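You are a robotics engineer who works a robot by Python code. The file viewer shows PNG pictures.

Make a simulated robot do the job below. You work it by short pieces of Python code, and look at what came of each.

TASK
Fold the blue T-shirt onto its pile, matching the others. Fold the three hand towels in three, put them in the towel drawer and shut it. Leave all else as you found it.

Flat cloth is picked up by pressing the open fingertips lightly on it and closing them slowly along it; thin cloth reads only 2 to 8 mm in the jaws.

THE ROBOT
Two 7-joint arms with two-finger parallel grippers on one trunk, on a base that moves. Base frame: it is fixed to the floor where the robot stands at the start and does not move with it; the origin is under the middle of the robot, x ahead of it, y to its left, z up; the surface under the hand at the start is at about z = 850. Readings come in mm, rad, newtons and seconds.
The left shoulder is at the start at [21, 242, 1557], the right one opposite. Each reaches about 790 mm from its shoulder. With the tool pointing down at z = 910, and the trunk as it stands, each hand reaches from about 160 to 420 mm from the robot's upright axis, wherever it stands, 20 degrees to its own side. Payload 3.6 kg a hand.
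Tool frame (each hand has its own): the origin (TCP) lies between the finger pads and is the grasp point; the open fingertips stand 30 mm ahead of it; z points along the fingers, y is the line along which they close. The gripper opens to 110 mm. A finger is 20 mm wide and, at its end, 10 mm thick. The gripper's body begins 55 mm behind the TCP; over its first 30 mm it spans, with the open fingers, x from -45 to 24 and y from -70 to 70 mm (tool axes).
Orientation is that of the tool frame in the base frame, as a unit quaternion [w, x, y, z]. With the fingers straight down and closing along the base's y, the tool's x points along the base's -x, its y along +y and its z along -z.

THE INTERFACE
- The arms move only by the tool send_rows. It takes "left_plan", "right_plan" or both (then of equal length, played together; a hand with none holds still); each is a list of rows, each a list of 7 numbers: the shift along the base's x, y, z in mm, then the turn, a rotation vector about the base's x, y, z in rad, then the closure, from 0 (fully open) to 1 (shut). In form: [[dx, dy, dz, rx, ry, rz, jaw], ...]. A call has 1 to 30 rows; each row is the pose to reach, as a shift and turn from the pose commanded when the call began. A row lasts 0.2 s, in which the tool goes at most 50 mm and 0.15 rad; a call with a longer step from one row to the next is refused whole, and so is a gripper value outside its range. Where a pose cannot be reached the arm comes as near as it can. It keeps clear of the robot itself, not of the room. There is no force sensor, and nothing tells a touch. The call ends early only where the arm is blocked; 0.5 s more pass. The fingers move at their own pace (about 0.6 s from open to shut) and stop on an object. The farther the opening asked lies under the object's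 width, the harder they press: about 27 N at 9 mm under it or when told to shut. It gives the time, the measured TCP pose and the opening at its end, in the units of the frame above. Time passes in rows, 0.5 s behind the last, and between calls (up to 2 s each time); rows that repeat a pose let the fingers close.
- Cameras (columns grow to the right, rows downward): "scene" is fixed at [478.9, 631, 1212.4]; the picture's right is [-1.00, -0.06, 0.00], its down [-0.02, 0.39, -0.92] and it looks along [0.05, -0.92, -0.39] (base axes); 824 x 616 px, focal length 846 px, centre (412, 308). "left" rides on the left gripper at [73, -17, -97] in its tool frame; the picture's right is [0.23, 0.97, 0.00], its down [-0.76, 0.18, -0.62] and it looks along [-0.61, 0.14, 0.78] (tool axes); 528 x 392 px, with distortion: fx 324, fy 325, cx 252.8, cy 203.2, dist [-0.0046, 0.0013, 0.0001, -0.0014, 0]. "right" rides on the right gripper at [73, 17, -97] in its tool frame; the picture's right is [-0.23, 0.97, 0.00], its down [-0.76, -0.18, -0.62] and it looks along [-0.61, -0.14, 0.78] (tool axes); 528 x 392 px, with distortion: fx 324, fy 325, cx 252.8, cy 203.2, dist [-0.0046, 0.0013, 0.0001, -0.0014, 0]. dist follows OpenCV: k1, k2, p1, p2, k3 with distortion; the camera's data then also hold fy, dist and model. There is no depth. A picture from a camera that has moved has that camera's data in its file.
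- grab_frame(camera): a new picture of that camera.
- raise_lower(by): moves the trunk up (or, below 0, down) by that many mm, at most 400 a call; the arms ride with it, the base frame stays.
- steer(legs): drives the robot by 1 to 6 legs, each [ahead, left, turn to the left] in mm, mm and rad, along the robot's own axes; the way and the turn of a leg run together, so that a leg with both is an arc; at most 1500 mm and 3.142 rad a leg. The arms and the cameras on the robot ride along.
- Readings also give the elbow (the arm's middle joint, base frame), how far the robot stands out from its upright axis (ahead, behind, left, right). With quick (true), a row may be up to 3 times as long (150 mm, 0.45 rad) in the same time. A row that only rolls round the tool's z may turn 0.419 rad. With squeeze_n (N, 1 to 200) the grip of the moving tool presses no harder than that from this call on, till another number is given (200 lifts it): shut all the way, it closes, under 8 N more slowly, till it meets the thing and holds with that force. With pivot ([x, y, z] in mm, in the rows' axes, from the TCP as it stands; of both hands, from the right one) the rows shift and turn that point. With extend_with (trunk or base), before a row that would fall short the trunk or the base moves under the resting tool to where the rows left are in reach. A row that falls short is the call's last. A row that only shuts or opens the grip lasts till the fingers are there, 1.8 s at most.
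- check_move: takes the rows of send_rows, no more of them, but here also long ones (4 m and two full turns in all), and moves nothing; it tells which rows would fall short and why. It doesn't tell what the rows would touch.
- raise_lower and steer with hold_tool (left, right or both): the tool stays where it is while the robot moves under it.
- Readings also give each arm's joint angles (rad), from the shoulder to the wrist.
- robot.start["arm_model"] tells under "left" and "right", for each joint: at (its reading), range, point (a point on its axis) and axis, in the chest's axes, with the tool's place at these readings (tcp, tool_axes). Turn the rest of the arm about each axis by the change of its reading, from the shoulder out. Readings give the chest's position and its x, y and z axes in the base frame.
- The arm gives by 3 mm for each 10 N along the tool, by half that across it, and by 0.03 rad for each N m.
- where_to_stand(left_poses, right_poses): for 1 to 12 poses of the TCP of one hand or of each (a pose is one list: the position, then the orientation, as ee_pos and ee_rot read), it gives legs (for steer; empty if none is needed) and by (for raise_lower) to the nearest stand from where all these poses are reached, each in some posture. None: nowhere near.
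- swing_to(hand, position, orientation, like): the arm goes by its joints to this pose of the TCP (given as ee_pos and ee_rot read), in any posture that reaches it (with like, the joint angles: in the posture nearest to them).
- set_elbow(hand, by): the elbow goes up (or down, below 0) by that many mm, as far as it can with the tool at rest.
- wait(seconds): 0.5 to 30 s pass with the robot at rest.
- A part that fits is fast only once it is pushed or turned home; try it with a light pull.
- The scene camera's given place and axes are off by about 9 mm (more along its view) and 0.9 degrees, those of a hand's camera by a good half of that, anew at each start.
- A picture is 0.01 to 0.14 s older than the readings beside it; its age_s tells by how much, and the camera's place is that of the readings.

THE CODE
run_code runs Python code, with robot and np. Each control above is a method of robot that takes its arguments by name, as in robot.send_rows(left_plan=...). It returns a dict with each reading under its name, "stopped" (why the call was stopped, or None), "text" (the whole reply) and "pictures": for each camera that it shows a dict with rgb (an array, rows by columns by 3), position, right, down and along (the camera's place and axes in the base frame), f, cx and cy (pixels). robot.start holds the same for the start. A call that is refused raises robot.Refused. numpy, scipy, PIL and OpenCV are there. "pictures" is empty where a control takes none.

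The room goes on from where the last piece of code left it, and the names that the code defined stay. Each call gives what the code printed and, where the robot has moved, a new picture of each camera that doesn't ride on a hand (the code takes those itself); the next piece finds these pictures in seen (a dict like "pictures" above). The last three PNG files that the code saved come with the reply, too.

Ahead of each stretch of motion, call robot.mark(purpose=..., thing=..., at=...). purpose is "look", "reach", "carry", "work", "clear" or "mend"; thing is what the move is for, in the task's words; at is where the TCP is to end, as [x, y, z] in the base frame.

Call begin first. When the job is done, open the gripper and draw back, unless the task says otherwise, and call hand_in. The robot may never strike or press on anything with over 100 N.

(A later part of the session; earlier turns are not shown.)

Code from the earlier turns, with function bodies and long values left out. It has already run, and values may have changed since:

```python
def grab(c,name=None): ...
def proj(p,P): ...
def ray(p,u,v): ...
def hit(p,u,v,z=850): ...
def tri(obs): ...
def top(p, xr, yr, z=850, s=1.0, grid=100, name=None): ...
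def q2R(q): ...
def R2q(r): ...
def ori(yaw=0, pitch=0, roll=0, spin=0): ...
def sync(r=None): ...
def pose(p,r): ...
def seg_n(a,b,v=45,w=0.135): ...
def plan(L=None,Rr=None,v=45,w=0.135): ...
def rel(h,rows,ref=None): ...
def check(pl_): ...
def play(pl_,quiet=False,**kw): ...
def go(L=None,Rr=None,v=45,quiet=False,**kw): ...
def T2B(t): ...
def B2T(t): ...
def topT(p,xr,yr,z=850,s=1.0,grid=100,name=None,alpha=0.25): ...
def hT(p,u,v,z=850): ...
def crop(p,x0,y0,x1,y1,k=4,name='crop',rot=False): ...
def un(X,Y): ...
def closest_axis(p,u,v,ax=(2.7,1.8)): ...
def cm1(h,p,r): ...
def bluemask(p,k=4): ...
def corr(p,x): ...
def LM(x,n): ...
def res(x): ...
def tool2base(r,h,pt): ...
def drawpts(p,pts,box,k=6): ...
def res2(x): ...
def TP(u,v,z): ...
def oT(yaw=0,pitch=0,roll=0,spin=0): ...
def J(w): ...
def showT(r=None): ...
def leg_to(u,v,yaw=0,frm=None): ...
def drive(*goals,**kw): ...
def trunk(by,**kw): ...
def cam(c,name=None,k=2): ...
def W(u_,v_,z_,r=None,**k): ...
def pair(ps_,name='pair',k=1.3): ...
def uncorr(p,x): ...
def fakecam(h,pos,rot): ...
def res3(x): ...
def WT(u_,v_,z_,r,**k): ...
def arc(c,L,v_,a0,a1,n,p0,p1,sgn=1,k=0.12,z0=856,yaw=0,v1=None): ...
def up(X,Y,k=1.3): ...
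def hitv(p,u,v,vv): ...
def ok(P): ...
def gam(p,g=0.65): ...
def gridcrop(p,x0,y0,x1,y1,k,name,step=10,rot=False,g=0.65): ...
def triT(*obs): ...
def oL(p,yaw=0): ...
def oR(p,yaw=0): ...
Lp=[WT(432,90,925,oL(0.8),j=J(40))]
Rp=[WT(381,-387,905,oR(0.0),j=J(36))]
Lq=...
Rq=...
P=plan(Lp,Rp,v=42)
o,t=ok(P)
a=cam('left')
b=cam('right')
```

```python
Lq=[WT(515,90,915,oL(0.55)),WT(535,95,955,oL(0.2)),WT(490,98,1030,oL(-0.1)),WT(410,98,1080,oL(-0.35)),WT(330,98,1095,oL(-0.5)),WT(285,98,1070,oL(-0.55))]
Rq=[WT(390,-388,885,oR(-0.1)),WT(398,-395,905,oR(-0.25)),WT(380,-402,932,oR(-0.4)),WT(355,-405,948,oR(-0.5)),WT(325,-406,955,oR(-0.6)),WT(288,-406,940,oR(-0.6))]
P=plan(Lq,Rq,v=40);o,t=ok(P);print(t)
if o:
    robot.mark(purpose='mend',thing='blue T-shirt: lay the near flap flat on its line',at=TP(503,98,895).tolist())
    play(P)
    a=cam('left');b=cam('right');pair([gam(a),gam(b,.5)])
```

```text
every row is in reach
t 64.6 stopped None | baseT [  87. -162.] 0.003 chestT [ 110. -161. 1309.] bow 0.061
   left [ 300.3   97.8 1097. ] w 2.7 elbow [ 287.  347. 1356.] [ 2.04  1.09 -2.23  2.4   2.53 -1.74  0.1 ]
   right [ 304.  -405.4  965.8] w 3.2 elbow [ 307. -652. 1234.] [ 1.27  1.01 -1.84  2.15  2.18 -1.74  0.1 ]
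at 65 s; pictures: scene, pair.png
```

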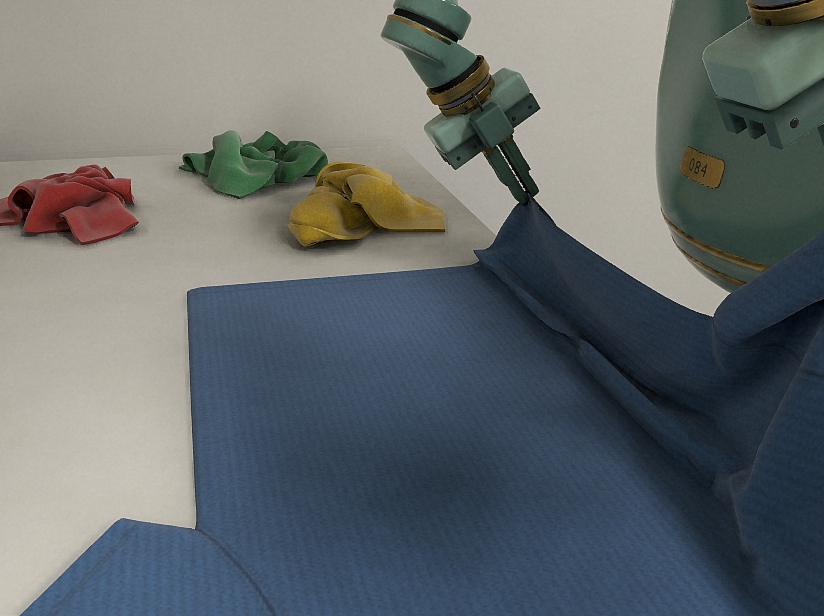

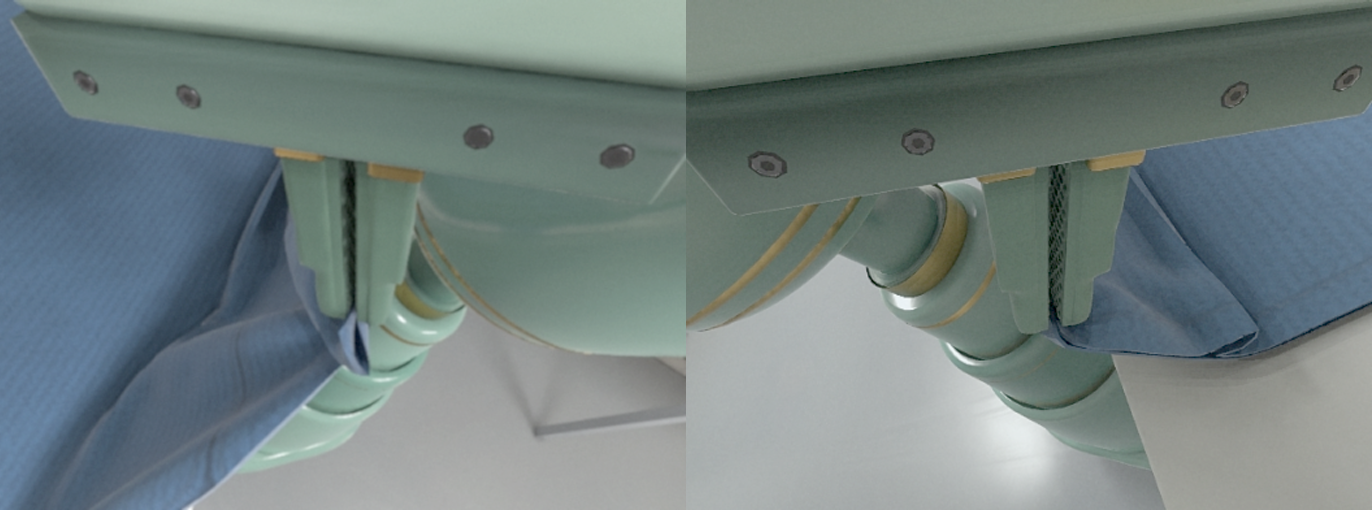

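```python
sc=cam('scene')
gridcrop(sc,450,170,650,380,4,'crop');gridcrop(b,60,90,270,200,5,'crop2',rot=True,g=.5);
print(triT((b,*up(1257,336)),(sc,474,251)))
print(hT(b,*up(1225,358),853),hT(b,*up(1370,301),852))
for uv in [(577,340),(715,490),(745,560),(770,600)]: print(uv,hT(sc,*uv,860),hT(sc,*uv,875))
```

```text
(array([ 343., -422.,  873.]), [[0.6, -0.1], [-0.3, 0.0]])
[ 325.  -419.9  853. ] [ 388.3 -422.2  852. ]
(577, 340) [ 311.9 -199.6  860. ] [ 326.  -171.4  875. ]
(715, 490) [317.5  41.4 860. ] [331.3  59.2 875. ]
(745, 560) [339.7 109.5 860. ] [352.6 124.4 875. ]
(770, 600) [345.9 143.  860. ] [358.6 156.5 875. ]
at 66 s; pictures: crop.png, crop2.png
```

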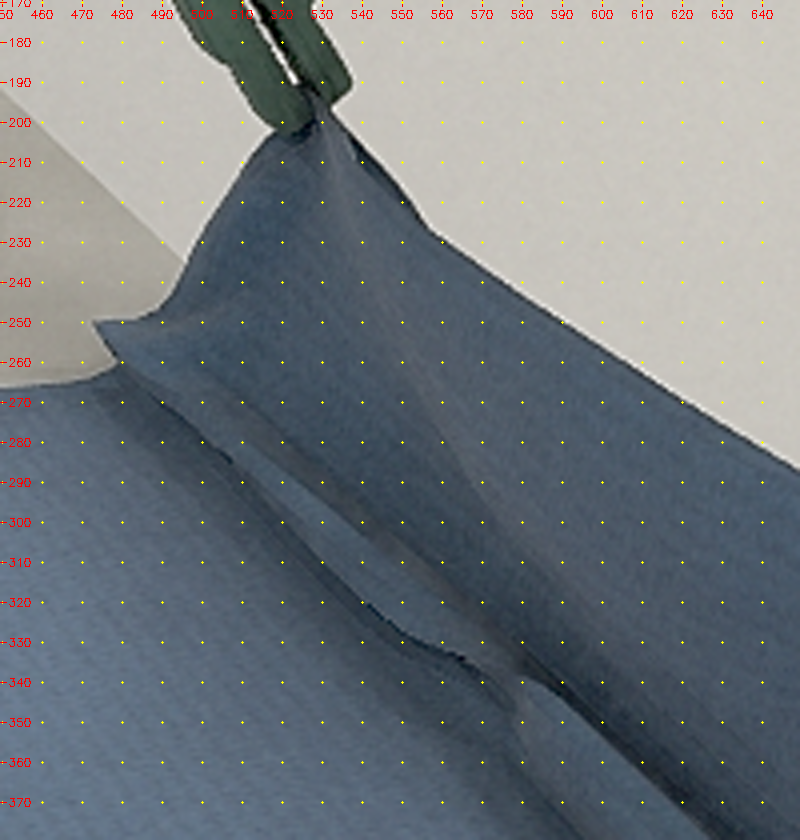

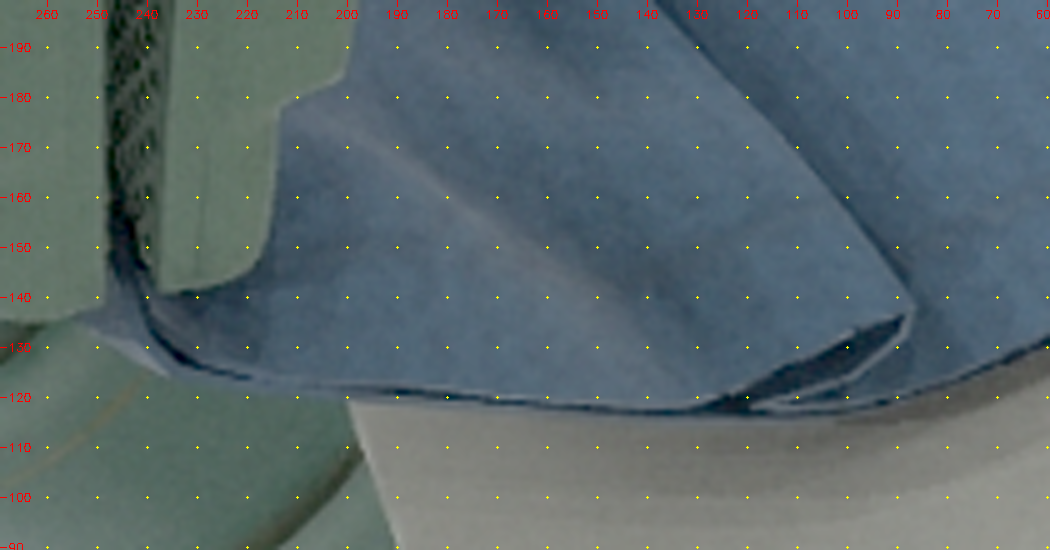

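```python
Lq=[WT(275,98,1060,oL(-0.55)),WT(325,98,1058,oL(-0.55)),WT(365,98,1046,oL(-0.55)),WT(425,98,1010,oL(-0.65)),WT(468,98,957,oL(-0.75)),WT(488,98,905,oL(-0.75),v=28)]
Rq=[WT(280,-408,925,oR(-0.65)),WT(300,-408,922,oR(-0.7)),WT(319,-408,916,oR(-0.75)),WT(338,-408,904,oR(-0.8)),WT(351,-408,889,oR(-0.8)),WT(357,-408,876,oR(-0.8))]
P=plan(Lq,Rq,v=42);o,t=ok(P);print(t)
if o:
    play(P)
    a=cam('left');b=cam('right');pair([gam(a),gam(b,.5)])
    sc=cam('scene');topT(gam(sc),(200,800),(-600,300),z=858,s=1.2,name='ts')
```

```text
every row is in reach
t 68.3 stopped None | baseT [  87. -162.] 0.003 chestT [ 110. -161. 1307.] bow 0.061
   left [507.9  97.9 927.9] w 2.7 elbow [ 409.  192. 1217.] [ 1.36  0.45 -1.97  0.94  2.73 -2.09 -0.44]
   right [ 377.6 -408.1  898.1] w 3.2 elbow [ 355. -590. 1191.] [ 1.18  0.73 -1.84  1.54  2.43 -1.88 -0.19]
at 69 s; pictures: scene, pair.png, ts.png
```

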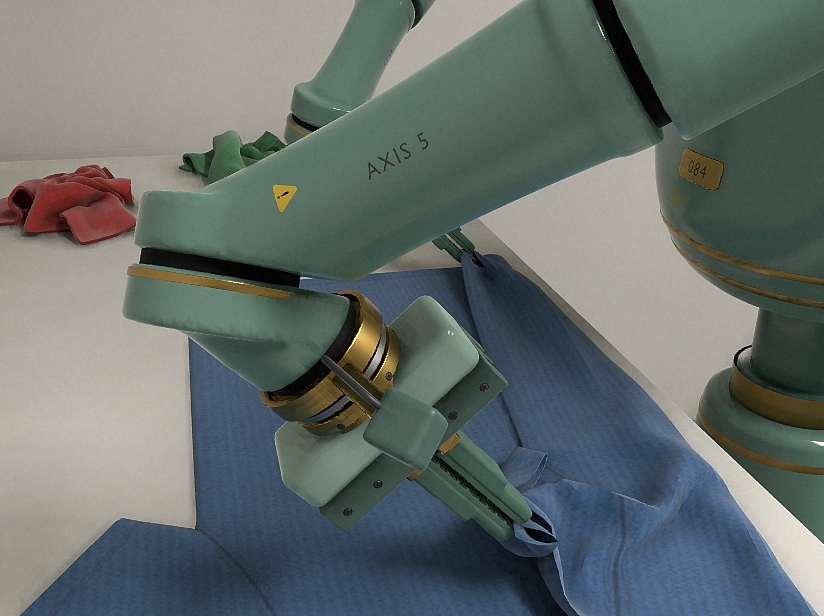

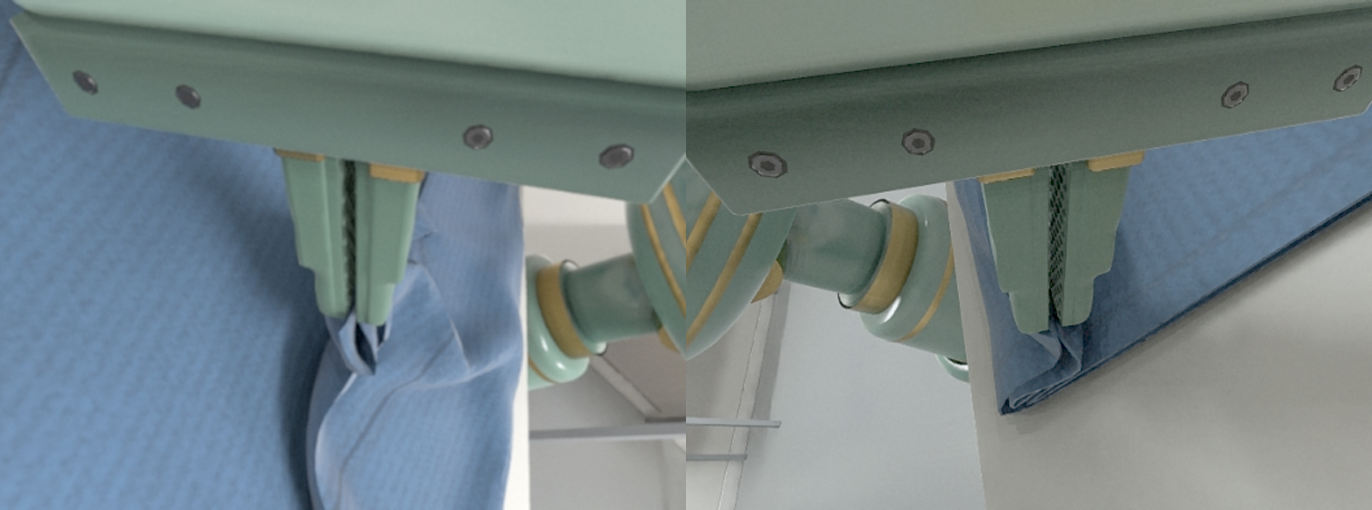

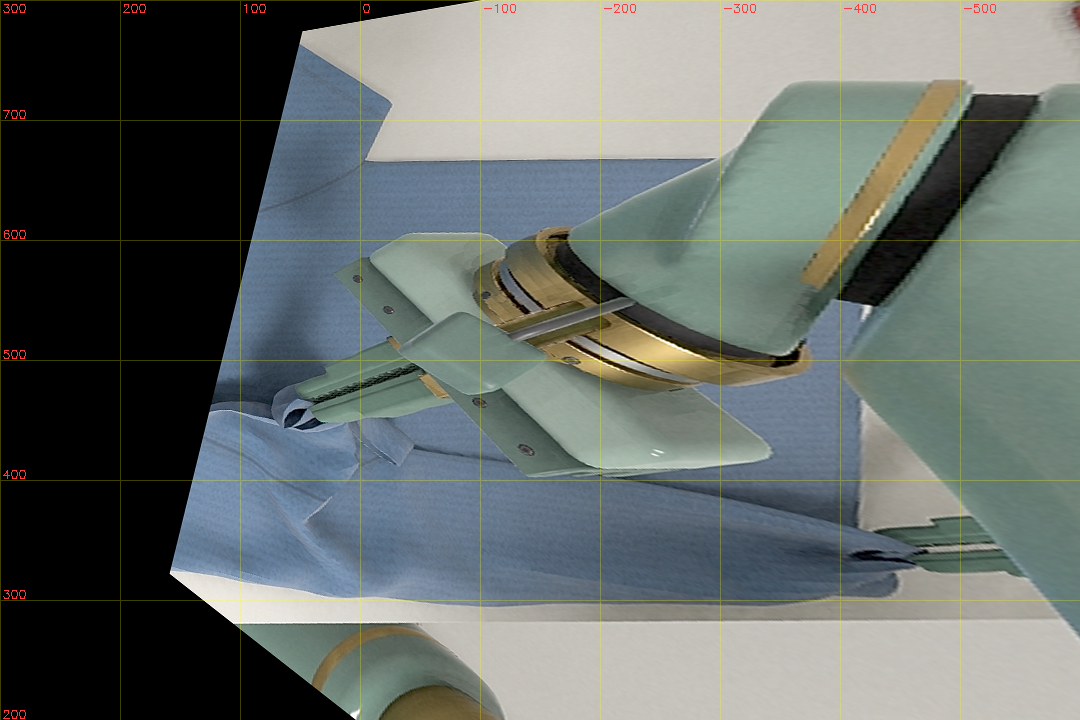

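```python
for pa in (-0.6,-0.7,-0.8,-0.9):
  for ue in (190,215):
    Lq=[WT(470,100,985,oL(-0.65)),WT(400,102,1065,oL(-0.55)),WT(310,105,1095,oL(-0.55)),WT(ue+25,105,1075,oL(pa)),WT(ue,105,1040,oL(pa))]
    Rq=[WT(350,-408,900,oR(-0.8)),WT(330,-408,925,oR(-0.75)),WT(300,-408,938,oR(-0.7)),WT(272,-408,930,oR(-0.7)),WT(258,-408,918,oR(-0.7))]
    print(pa,ue,ok(plan(Lq,Rq,v=42))[1][:200])
```

```text
-0.6 190 left hand would fall short: row 12, 13, 14 (row 12: joint 4 at its end (1 is at the shoulder); short by 33.0 mm and 0.017 rad; the last pose is in reach with the trunk moved by 100.0 mm; with extend_w
-0.6 215 left hand would fall short: row 12, 13 (row 12: joint 4 at its end (1 is at the shoulder); short by 22.0 mm and 0.0 rad; the last pose is in reach with the trunk moved by 50.0 mm; with extend_with the
-0.7 190 left hand would fall short: row 12, 13, 14 (row 12: joint 4 at its end (1 is at the shoulder); short by 10.0 mm and 0.017 rad; the last pose is in reach with the trunk moved by 50.0 mm; with extend_wi
-0.7 215 every row is in reach
-0.8 190 every row is in reach
-0.8 215 every row is in reach
-0.9 190 every row is in reach
-0.9 215 every row is in reach
at 69 s; pictures: scene
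```

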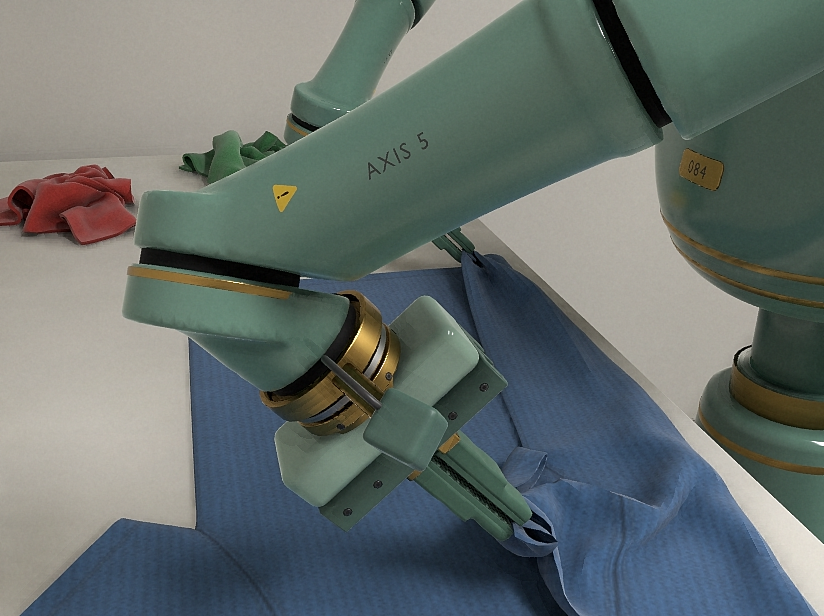

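```python
Lq=[WT(475,100,985,oL(-0.65)),WT(405,102,1065,oL(-0.55)),WT(310,105,1098,oL(-0.6)),WT(235,105,1085,oL(-0.8)),WT(180,105,1050,oL(-0.9))]
Rq=[WT(350,-408,900,oR(-0.8)),WT(330,-408,925,oR(-0.75)),WT(300,-408,940,oR(-0.7)),WT(272,-408,935,oR(-0.7)),WT(250,-408,922,oR(-0.75))]
P=plan(Lq,Rq,v=44);o,t=ok(P);print(t)
if o:
    robot.mark(purpose='mend',thing='blue T-shirt: roll the fold out at the shoulder',at=P['left'][-1][0].tolist())
    play(P)
    a=cam('left');b=cam('right');pair([gam(a),gam(b,.5)])
    sc=cam('scene');topT(gam(sc),(200,800),(-600,300),z=853,s=1.2,name='ts')
```

```text
every row is in reach
t 71.8 stopped None | baseT [  87. -162.] 0.003 chestT [ 110. -162. 1307.] bow 0.061
   left [ 202.3  104.3 1069.6] w 2.7 elbow [ 267.  361. 1294.] [ 1.66  1.19 -2.13  2.48  2.59 -1.84  0.2 ]
   right [ 269.8 -408.3  945. ] w 3.2 elbow [ 305. -647. 1216.] [ 1.2   0.99 -1.88  2.11  2.23 -1.74  0.06]
at 72 s; pictures: scene, pair.png, ts.png
```

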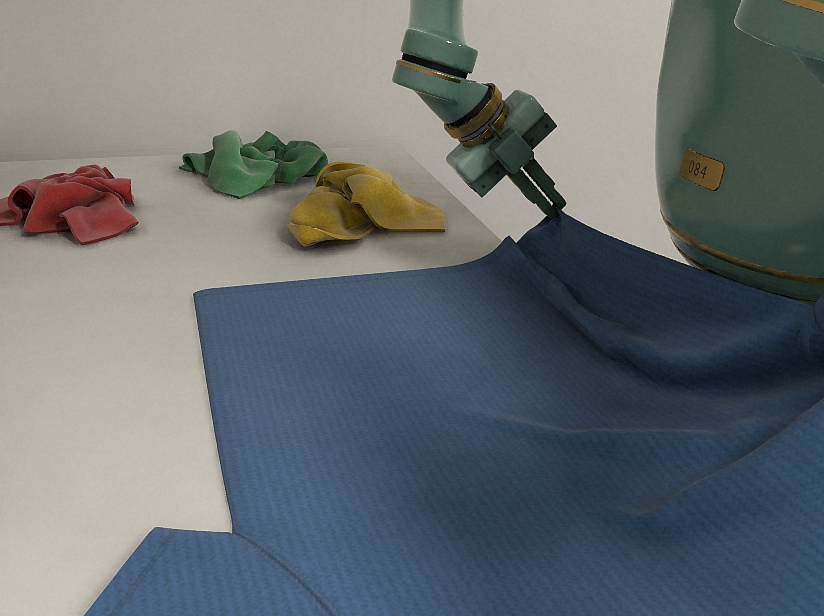

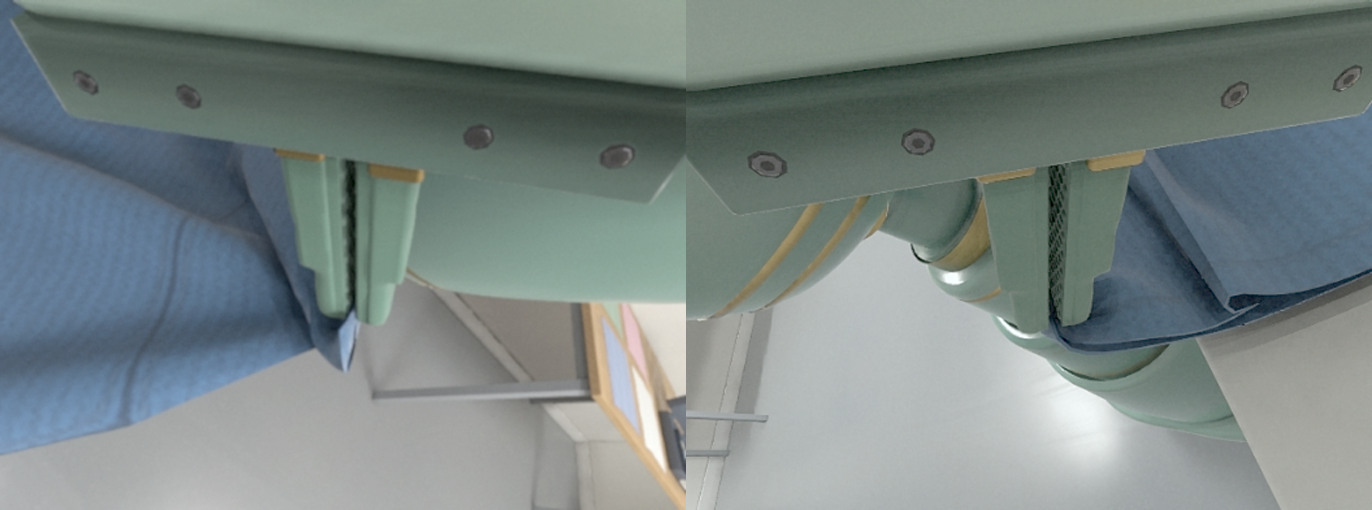

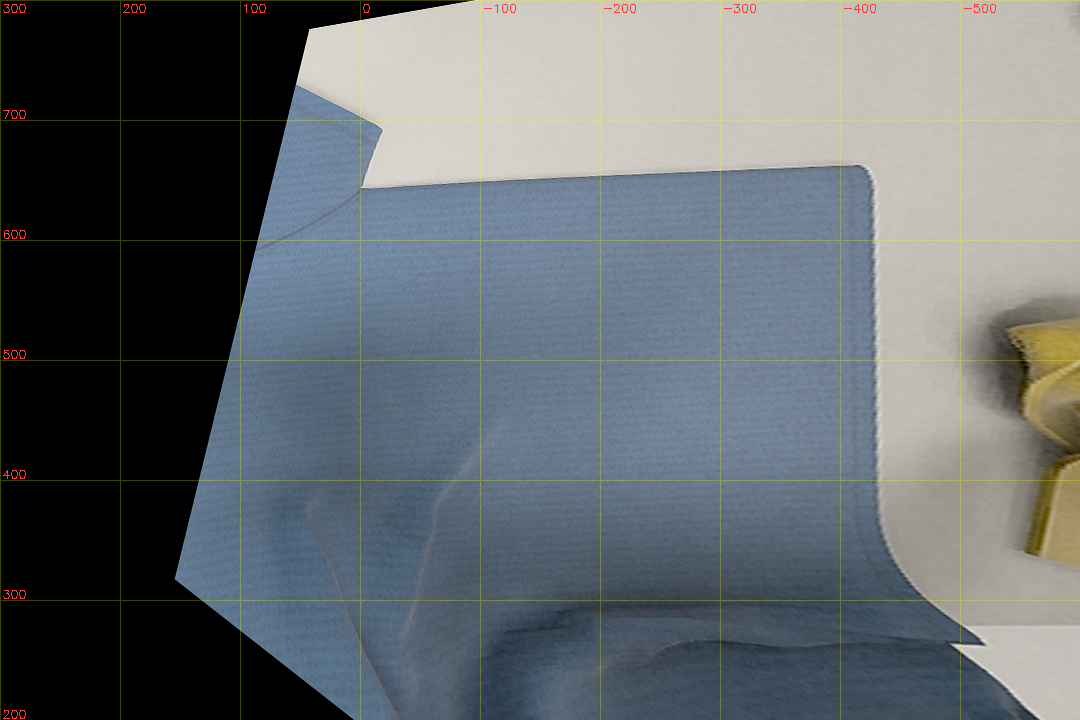

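```python
Lq=[WT(205,102,1015,oL(-0.85)),WT(270,100,1025,oL(-0.7)),WT(335,100,1008,oL(-0.65)),WT(390,98,970,oL(-0.7)),WT(425,98,912,oL(-0.75),v=33)]
Rq=[WT(268,-408,912,oR(-0.75)),WT(298,-408,915,oR(-0.75)),WT(323,-408,908,oR(-0.8)),WT(343,-408,892,oR(-0.8)),WT(352,-408,876,oR(-0.8))]
P=plan(Lq,Rq,v=38);o,t=ok(P);print(t)
if o:
    robot.mark(purpose='work',thing='blue T-shirt: fold the near side in',at=P['left'][-1][0].tolist())
    play(P)
    a=cam('left');b=cam('right');pair([gam(a),gam(b,.5)])
    sc=cam('scene');topT(gam(sc),(200,800),(-600,300),z=856,s=1.2,name='ts')
```

```text
every row is in reach
t 75.4 stopped None | baseT [  87. -162.] 0.003 chestT [ 111. -161. 1307.] bow 0.061
   left [444.7  97.4 935.2] w 2.5 elbow [ 382.  249. 1230.] [ 1.38  0.65 -1.96  1.37  2.6  -1.93 -0.3 ]
   right [ 373.3 -408.   897.8] w 3.2 elbow [ 353. -591. 1191.] [ 1.18  0.74 -1.84  1.56  2.43 -1.88 -0.18]
at 76 s; pictures: scene, pair.png, ts.png
```

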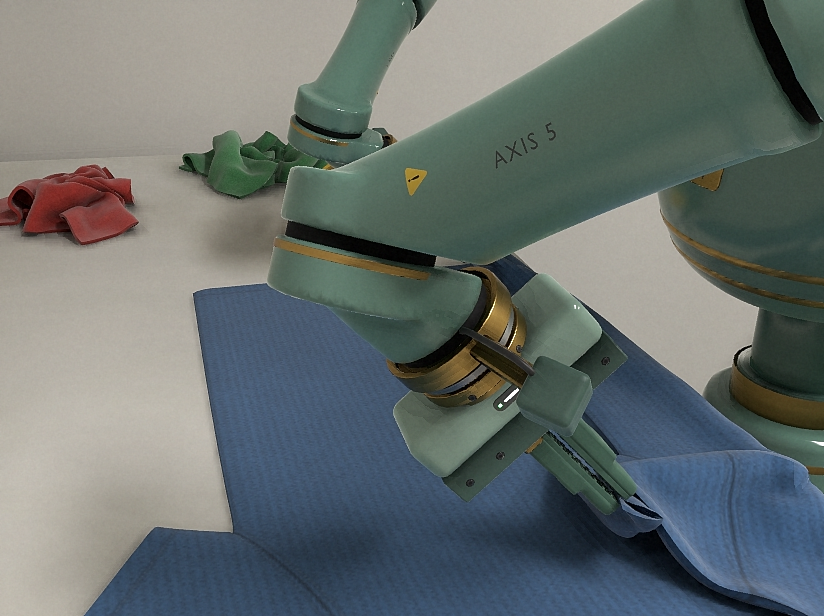

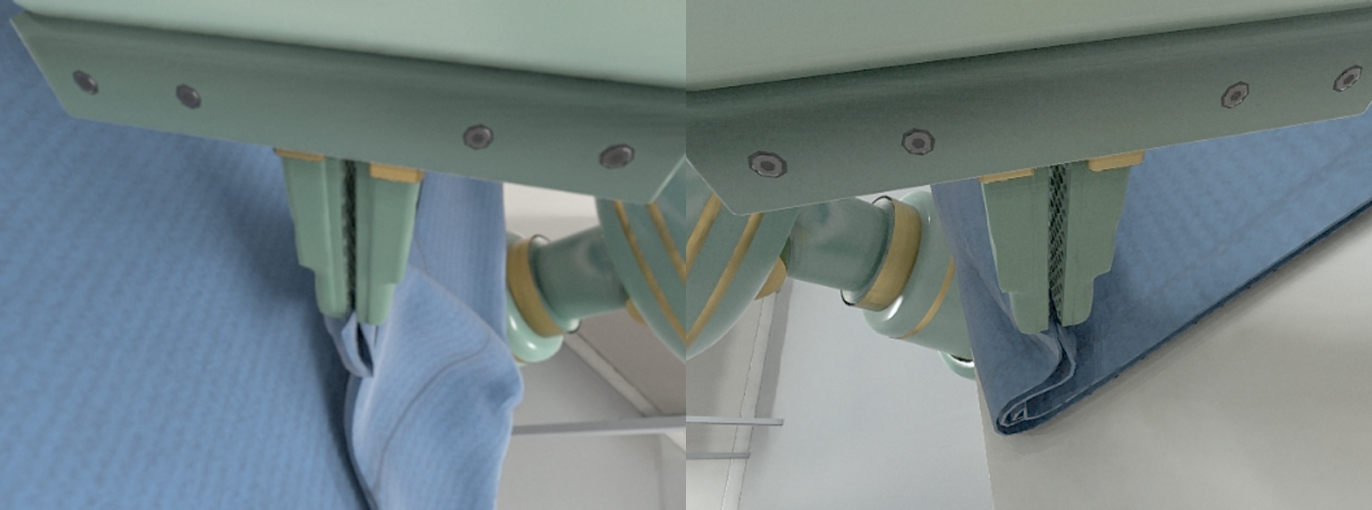

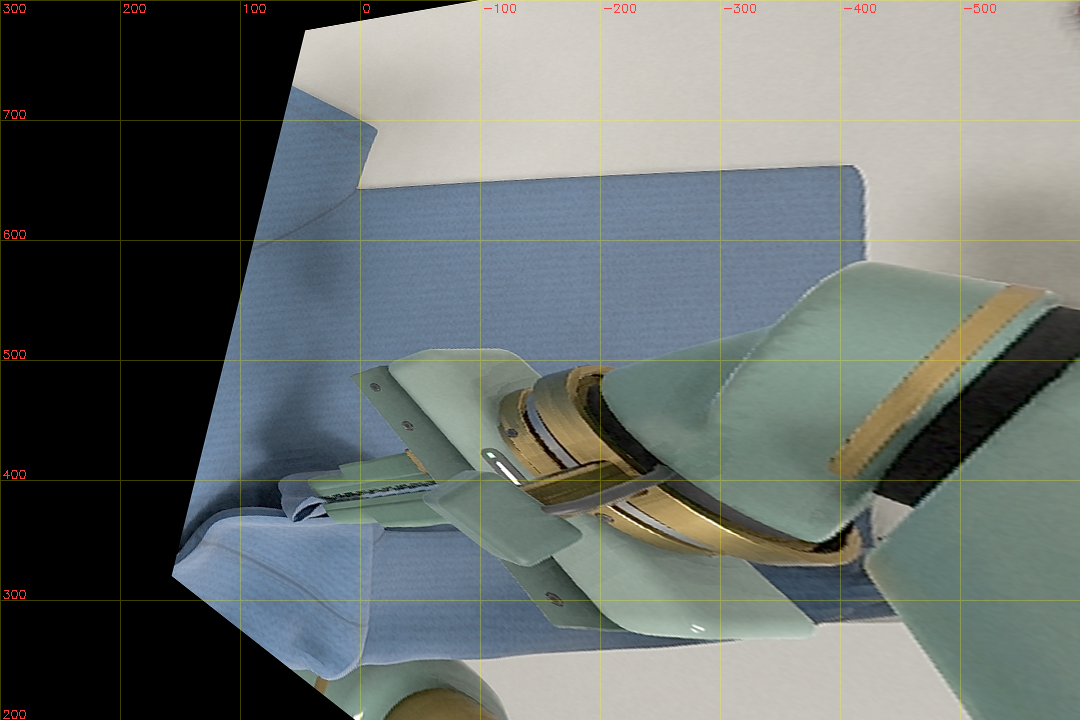

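```python
go([WT(468,95,893,oL(-0.75),v=15)],[WT(360,-410,873,oR(-0.8))])
a=cam('left');b=cam('right');pair([gam(a),gam(b,.5)])
sc=cam('scene');topT(gam(sc),(200,800),(-600,300),z=856,s=1.2,name='ts');
```

```text
t 76.9 stopped None | baseT [  87. -162.] 0.003 chestT [ 111. -162. 1307.] bow 0.062
   left [488.7  94.7 915.6] w 2.5 elbow [ 400.  206. 1210.] [ 1.33  0.5  -1.93  1.04  2.65 -2.03 -0.4 ]
   right [ 381.7 -410.   895.2] w 3.2 elbow [ 356. -587. 1189.] [ 1.18  0.72 -1.83  1.51  2.44 -1.9  -0.2 ]
at 77 s; pictures: scene, pair.png, ts.png
```

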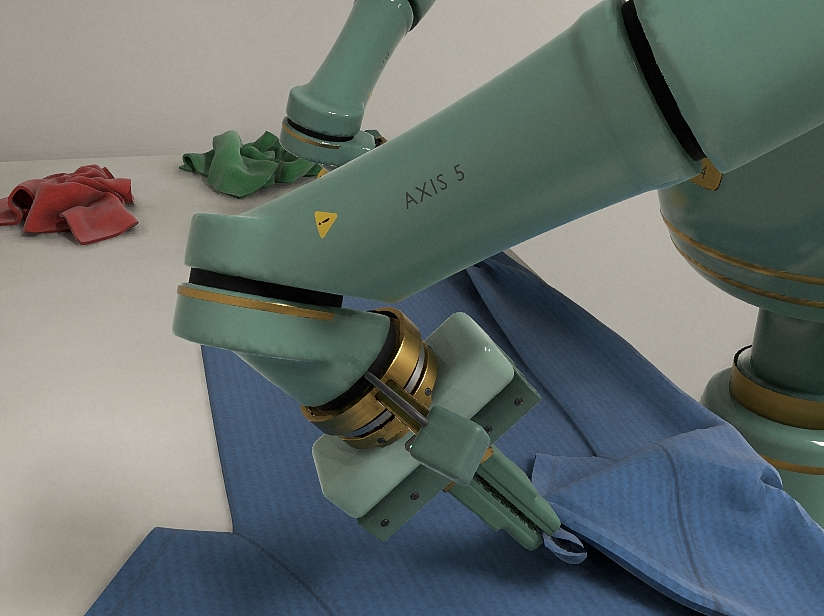

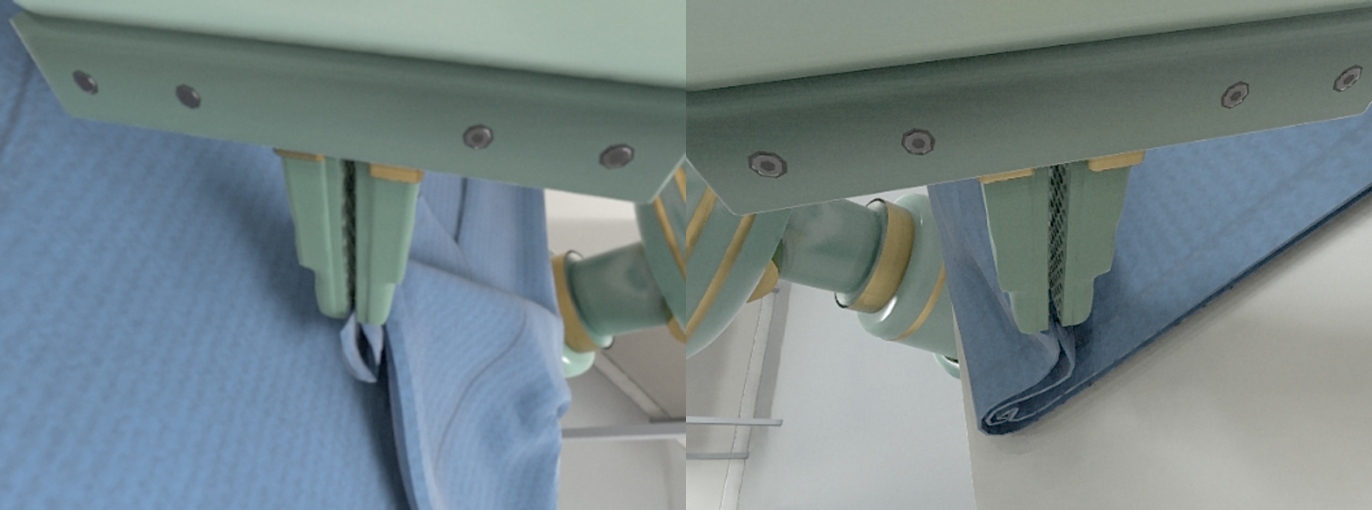

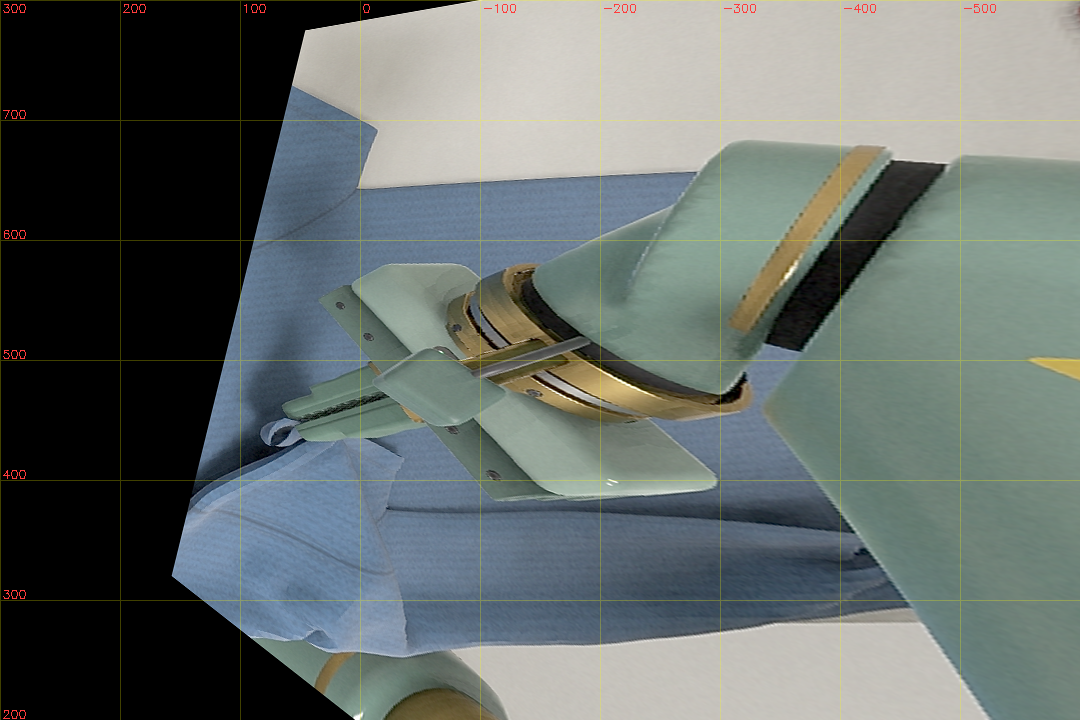

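```python
P=plan([WT(488,118,875,oL(-0.72),v=14)],[WT(362,-412,870,oR(-0.78))]);o,t=ok(P);print(t)
if o:
    play(P)
    a=cam('left');b=cam('right');pair([gam(a),gam(b,.5)])
    sc=cam('scene');topT(gam(sc),(200,800),(-600,300),z=856,s=1.2,name='ts');
```

```text
every row is in reach
t 78.1 stopped None | baseT [  87. -162.] 0.003 chestT [ 111. -161. 1307.] bow 0.062
   left [507.1 117.9 898.1] w 2.5 elbow [ 400.  194. 1196.] [ 1.28  0.46 -1.9   0.86  2.61 -2.05 -0.52]
   right [ 383.  -411.8  892.5] w 3.2 elbow [ 354. -589. 1188.] [ 1.17  0.73 -1.83  1.52  2.41 -1.88 -0.21]
at 78 s; pictures: scene, pair.png, ts.png
```

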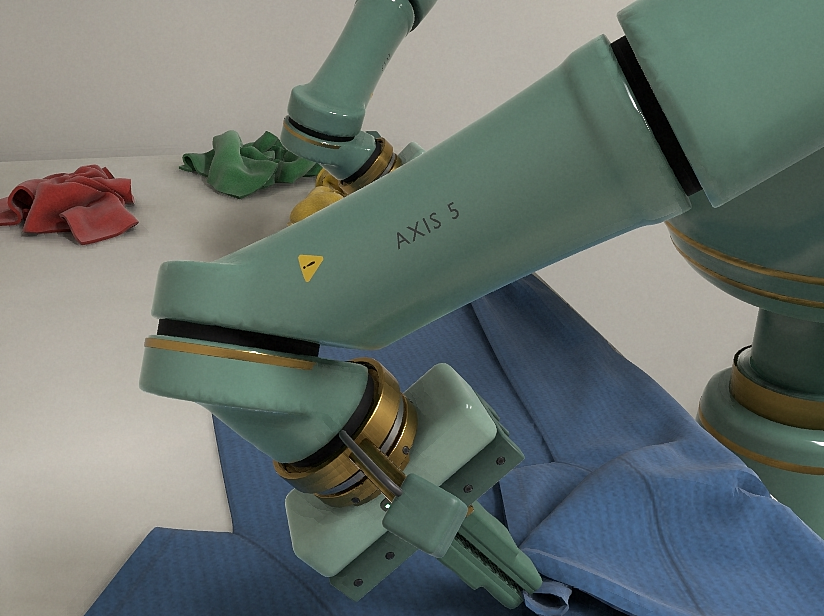

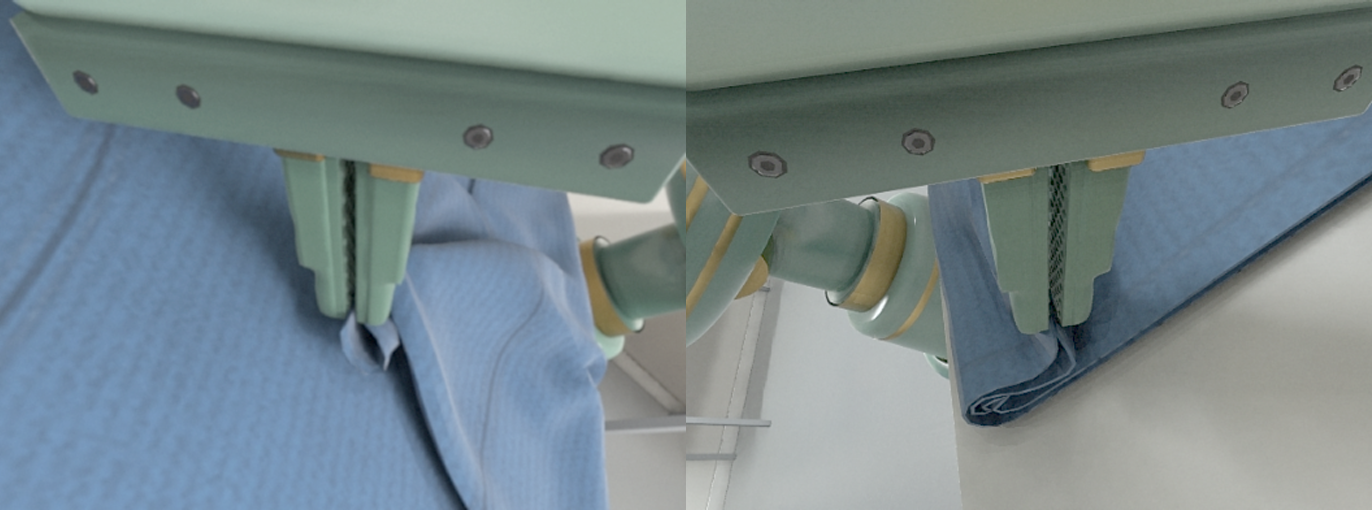

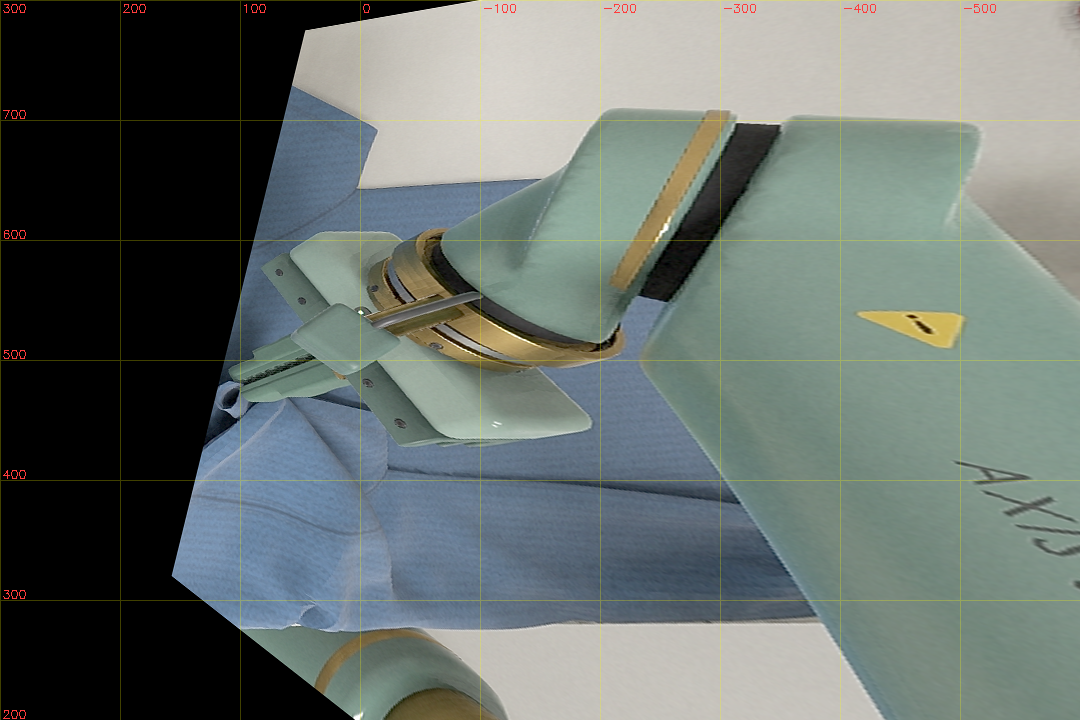

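```python
Lp=[WT(489,118,874,oL(-0.72),j=J(22),n=2),WT(515,118,900,oL(-0.65),v=20),WT(620,110,1085,oL(0),j=J(34))]
Rp=[WT(363,-412,871,oR(-0.78),j=J(22),n=2),WT(390,-412,897,oR(-0.7),v=20),WT(590,-405,1085,oR(0),j=J(34))]
P=plan(Lp,Rp,v=46);o,t=ok(P);print(t)
if o:
    robot.mark(purpose='clear',thing='blue T-shirt: near flap',at=P['left'][-1][0].tolist())
    play(P)
    a0=cam('left');b0=cam('right')
    robot.mark(purpose='reach',thing='blue T-shirt: far sleeve and hem corner',at=TP(745,100,880).tolist())
    trunk(-100)
    a=cam('left');b=cam('right');pair([gam(a0),gam(b0,.5),gam(a),gam(b,.5)])
    sc=cam('scene');topT(gam(sc),(200,800),(-600,300),z=856,s=1.2,name='ts');
```

```text
every row is in reach
t 86.6 stopped None | baseT [  87. -162.] 0.003 chestT [ 111. -161. 1308.] bow 0.061
   left [ 619.7  109.6 1115.8] w 33.7 elbow [ 378.  268. 1334.] [ 1.76  0.73 -1.78  1.44  2.23 -1.76 -0.34]
   right [ 589.9 -405.  1116. ] w 34.4 elbow [ 375. -599. 1308.] [ 1.64  0.77 -1.58  1.61  2.18 -1.9  -0.11]
t 88.4 stopped None | baseT [  87. -162.] 0.003 chestT [ 135. -161. 1207.] bow 0.13
   left [ 618.6  109.9 1016.5] w 33.7 elbow [ 389.  287. 1199.] [ 1.67  0.81 -1.52  1.57  2.18 -1.95 -0.17]
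   right [ 589.  -405.1 1016.9] w 34.4 elbow [ 388. -613. 1201.] [ 1.68  0.83 -1.53  1.74  2.19 -1.94 -0.03]
at 88 s; pictures: scene, pair.png, ts.png
```

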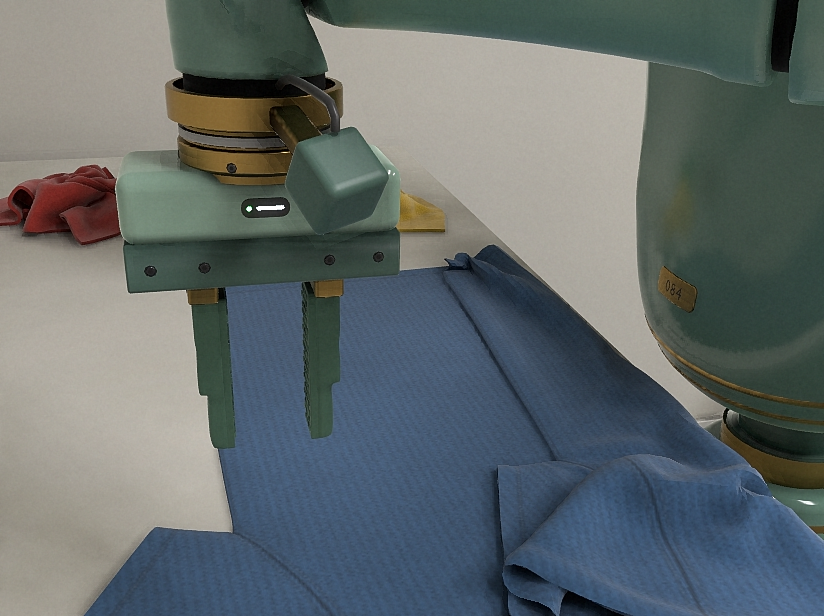

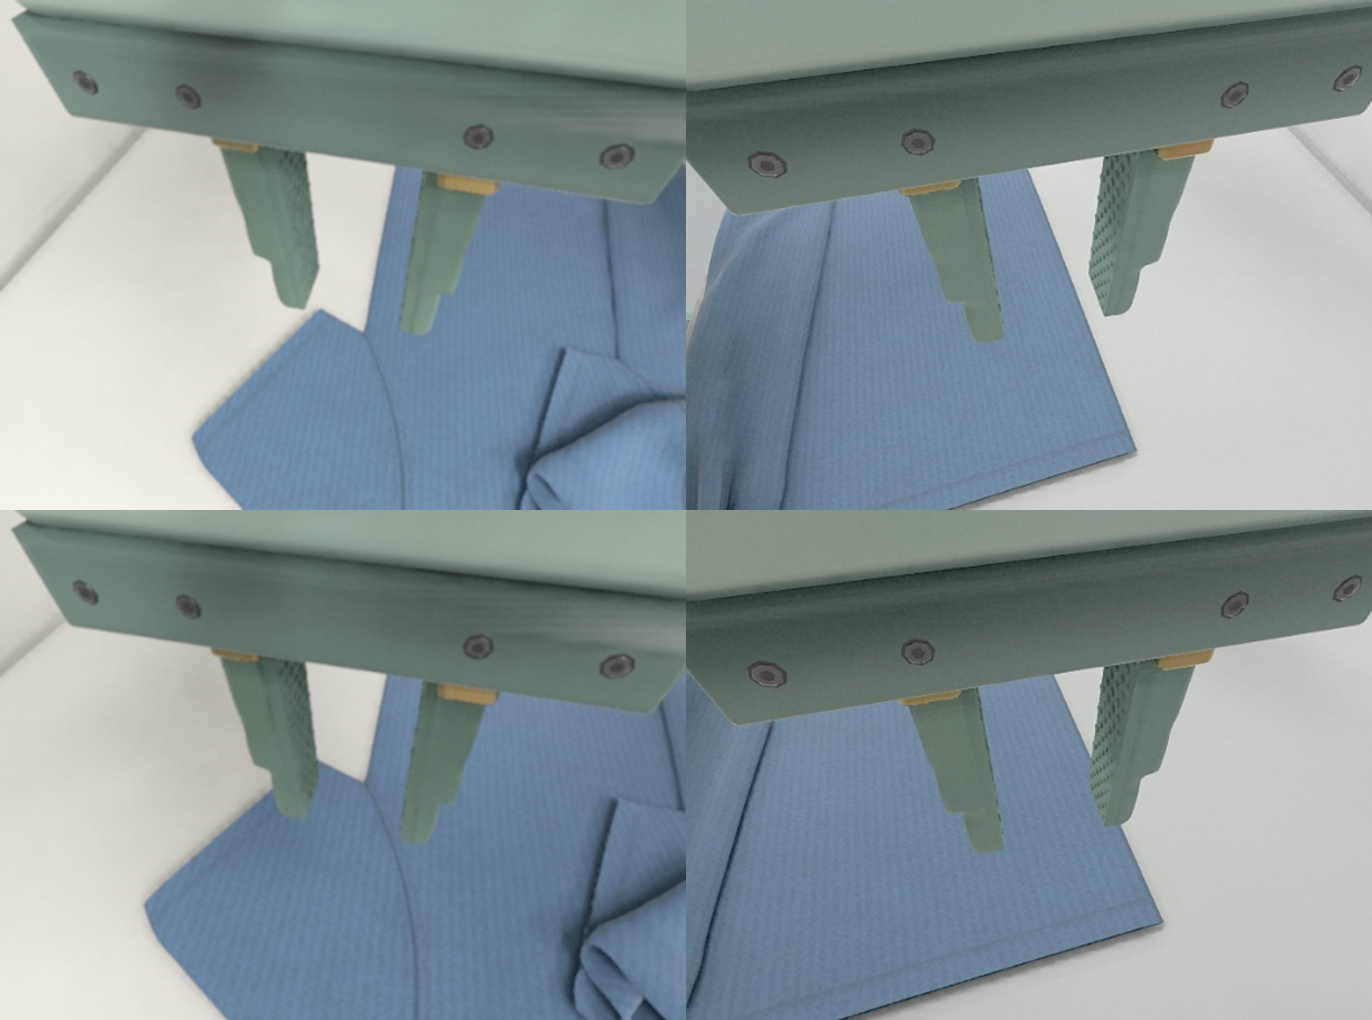

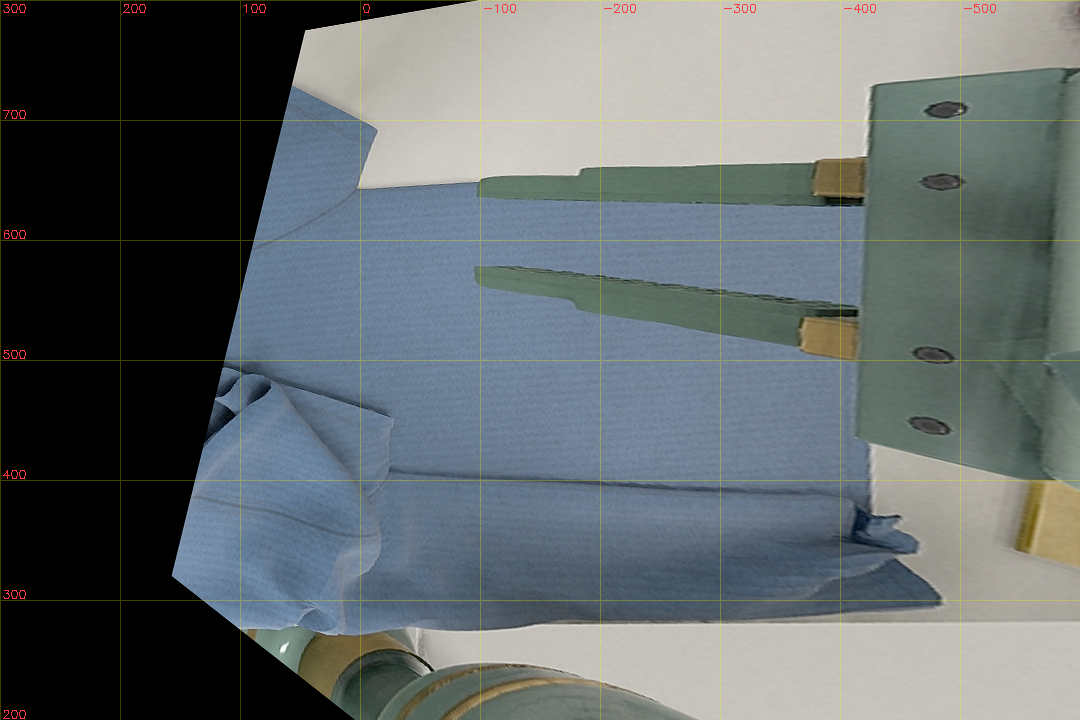

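```python
print('tip',hT(a,*up(143,905),852),hT(a0,*up(191,437),852),'top edge',hT(a,*up(158,945),852),hT(a,*up(226,1018),852),'cuff',hT(a0,*up(322,309),852),'pit',hT(a,*up(365,783),852),hT(a0,*up(365,332),852))
print('hem',hT(b,*up(1163,922),852),hT(b0,*up(1137,451),852),hT(b,*up(850,1018),852),hT(b,*up(1055,676),852))
for u_ in (735,742,750):
  for pit in (0,0.05):
    print(u_,pit,ok(plan([WT(u_,115,900,oL(pit)),WT(u_,115,848,oL(pit))],None))[1][:130])
```

```text
tip [749.4 130.9 852. ] [748.4 130.8 852. ] top edge [727.9 150.3 852. ] [672.8 175.4 852. ] cuff [677.5  -8.8 852. ] pit [632.7   6.6 852. ] [630.5   5.4 852. ]
hem [ 660.  -416.4  852. ] [ 660.8 -417.4  852. ] [ 470.5 -424.6  852. ] [ 651.4 -177.3  852. ]
735 0 every row is in reach
735 0.05 every row is in reach
742 0 every row is in reach
742 0.05 every row is in reach
750 0 left hand would fall short: row 5, 6 (row 5: the arm is stretched; short by 18.0 mm and 0.0 rad; the last pose is in reach with th
750 0.05 every row is in reach
at 88 s; pictures: scene
```

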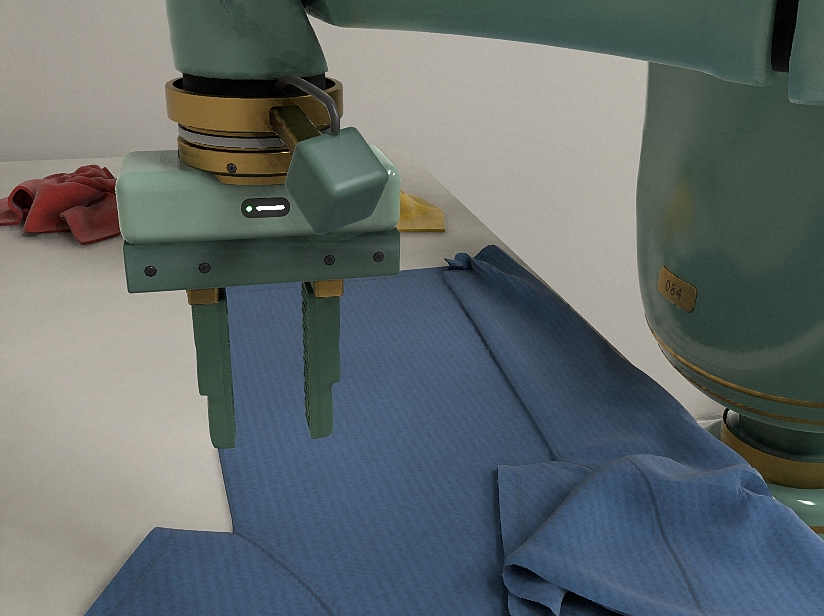

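```python
P=plan([WT(725,118,872,oL(0,0.07),j=J(32))],[WT(641,-403,872,oR(0,0.05),j=J(32))],v=40);o,t=ok(P);print(t)
if o:
    play(P)
    a=cam('left');b=cam('right');pair([gam(a),gam(b,.5)])
    sc=cam('scene')
```

```text
every row is in reach
t 90.2 stopped None | baseT [  87. -162.] 0.003 chestT [ 135. -161. 1207.] bow 0.131
   left [725.3 117.9 901.4] w 32.2 elbow [ 445.  176. 1137.] [ 1.46  0.4  -1.44  0.7   1.92 -1.72 -0.68]
   right [ 641.5 -403.2  901.3] w 32.9 elbow [ 411. -571. 1135.] [ 1.42  0.66 -1.49  1.38  1.91 -1.74 -0.35]
at 90 s; pictures: scene, pair.png
```

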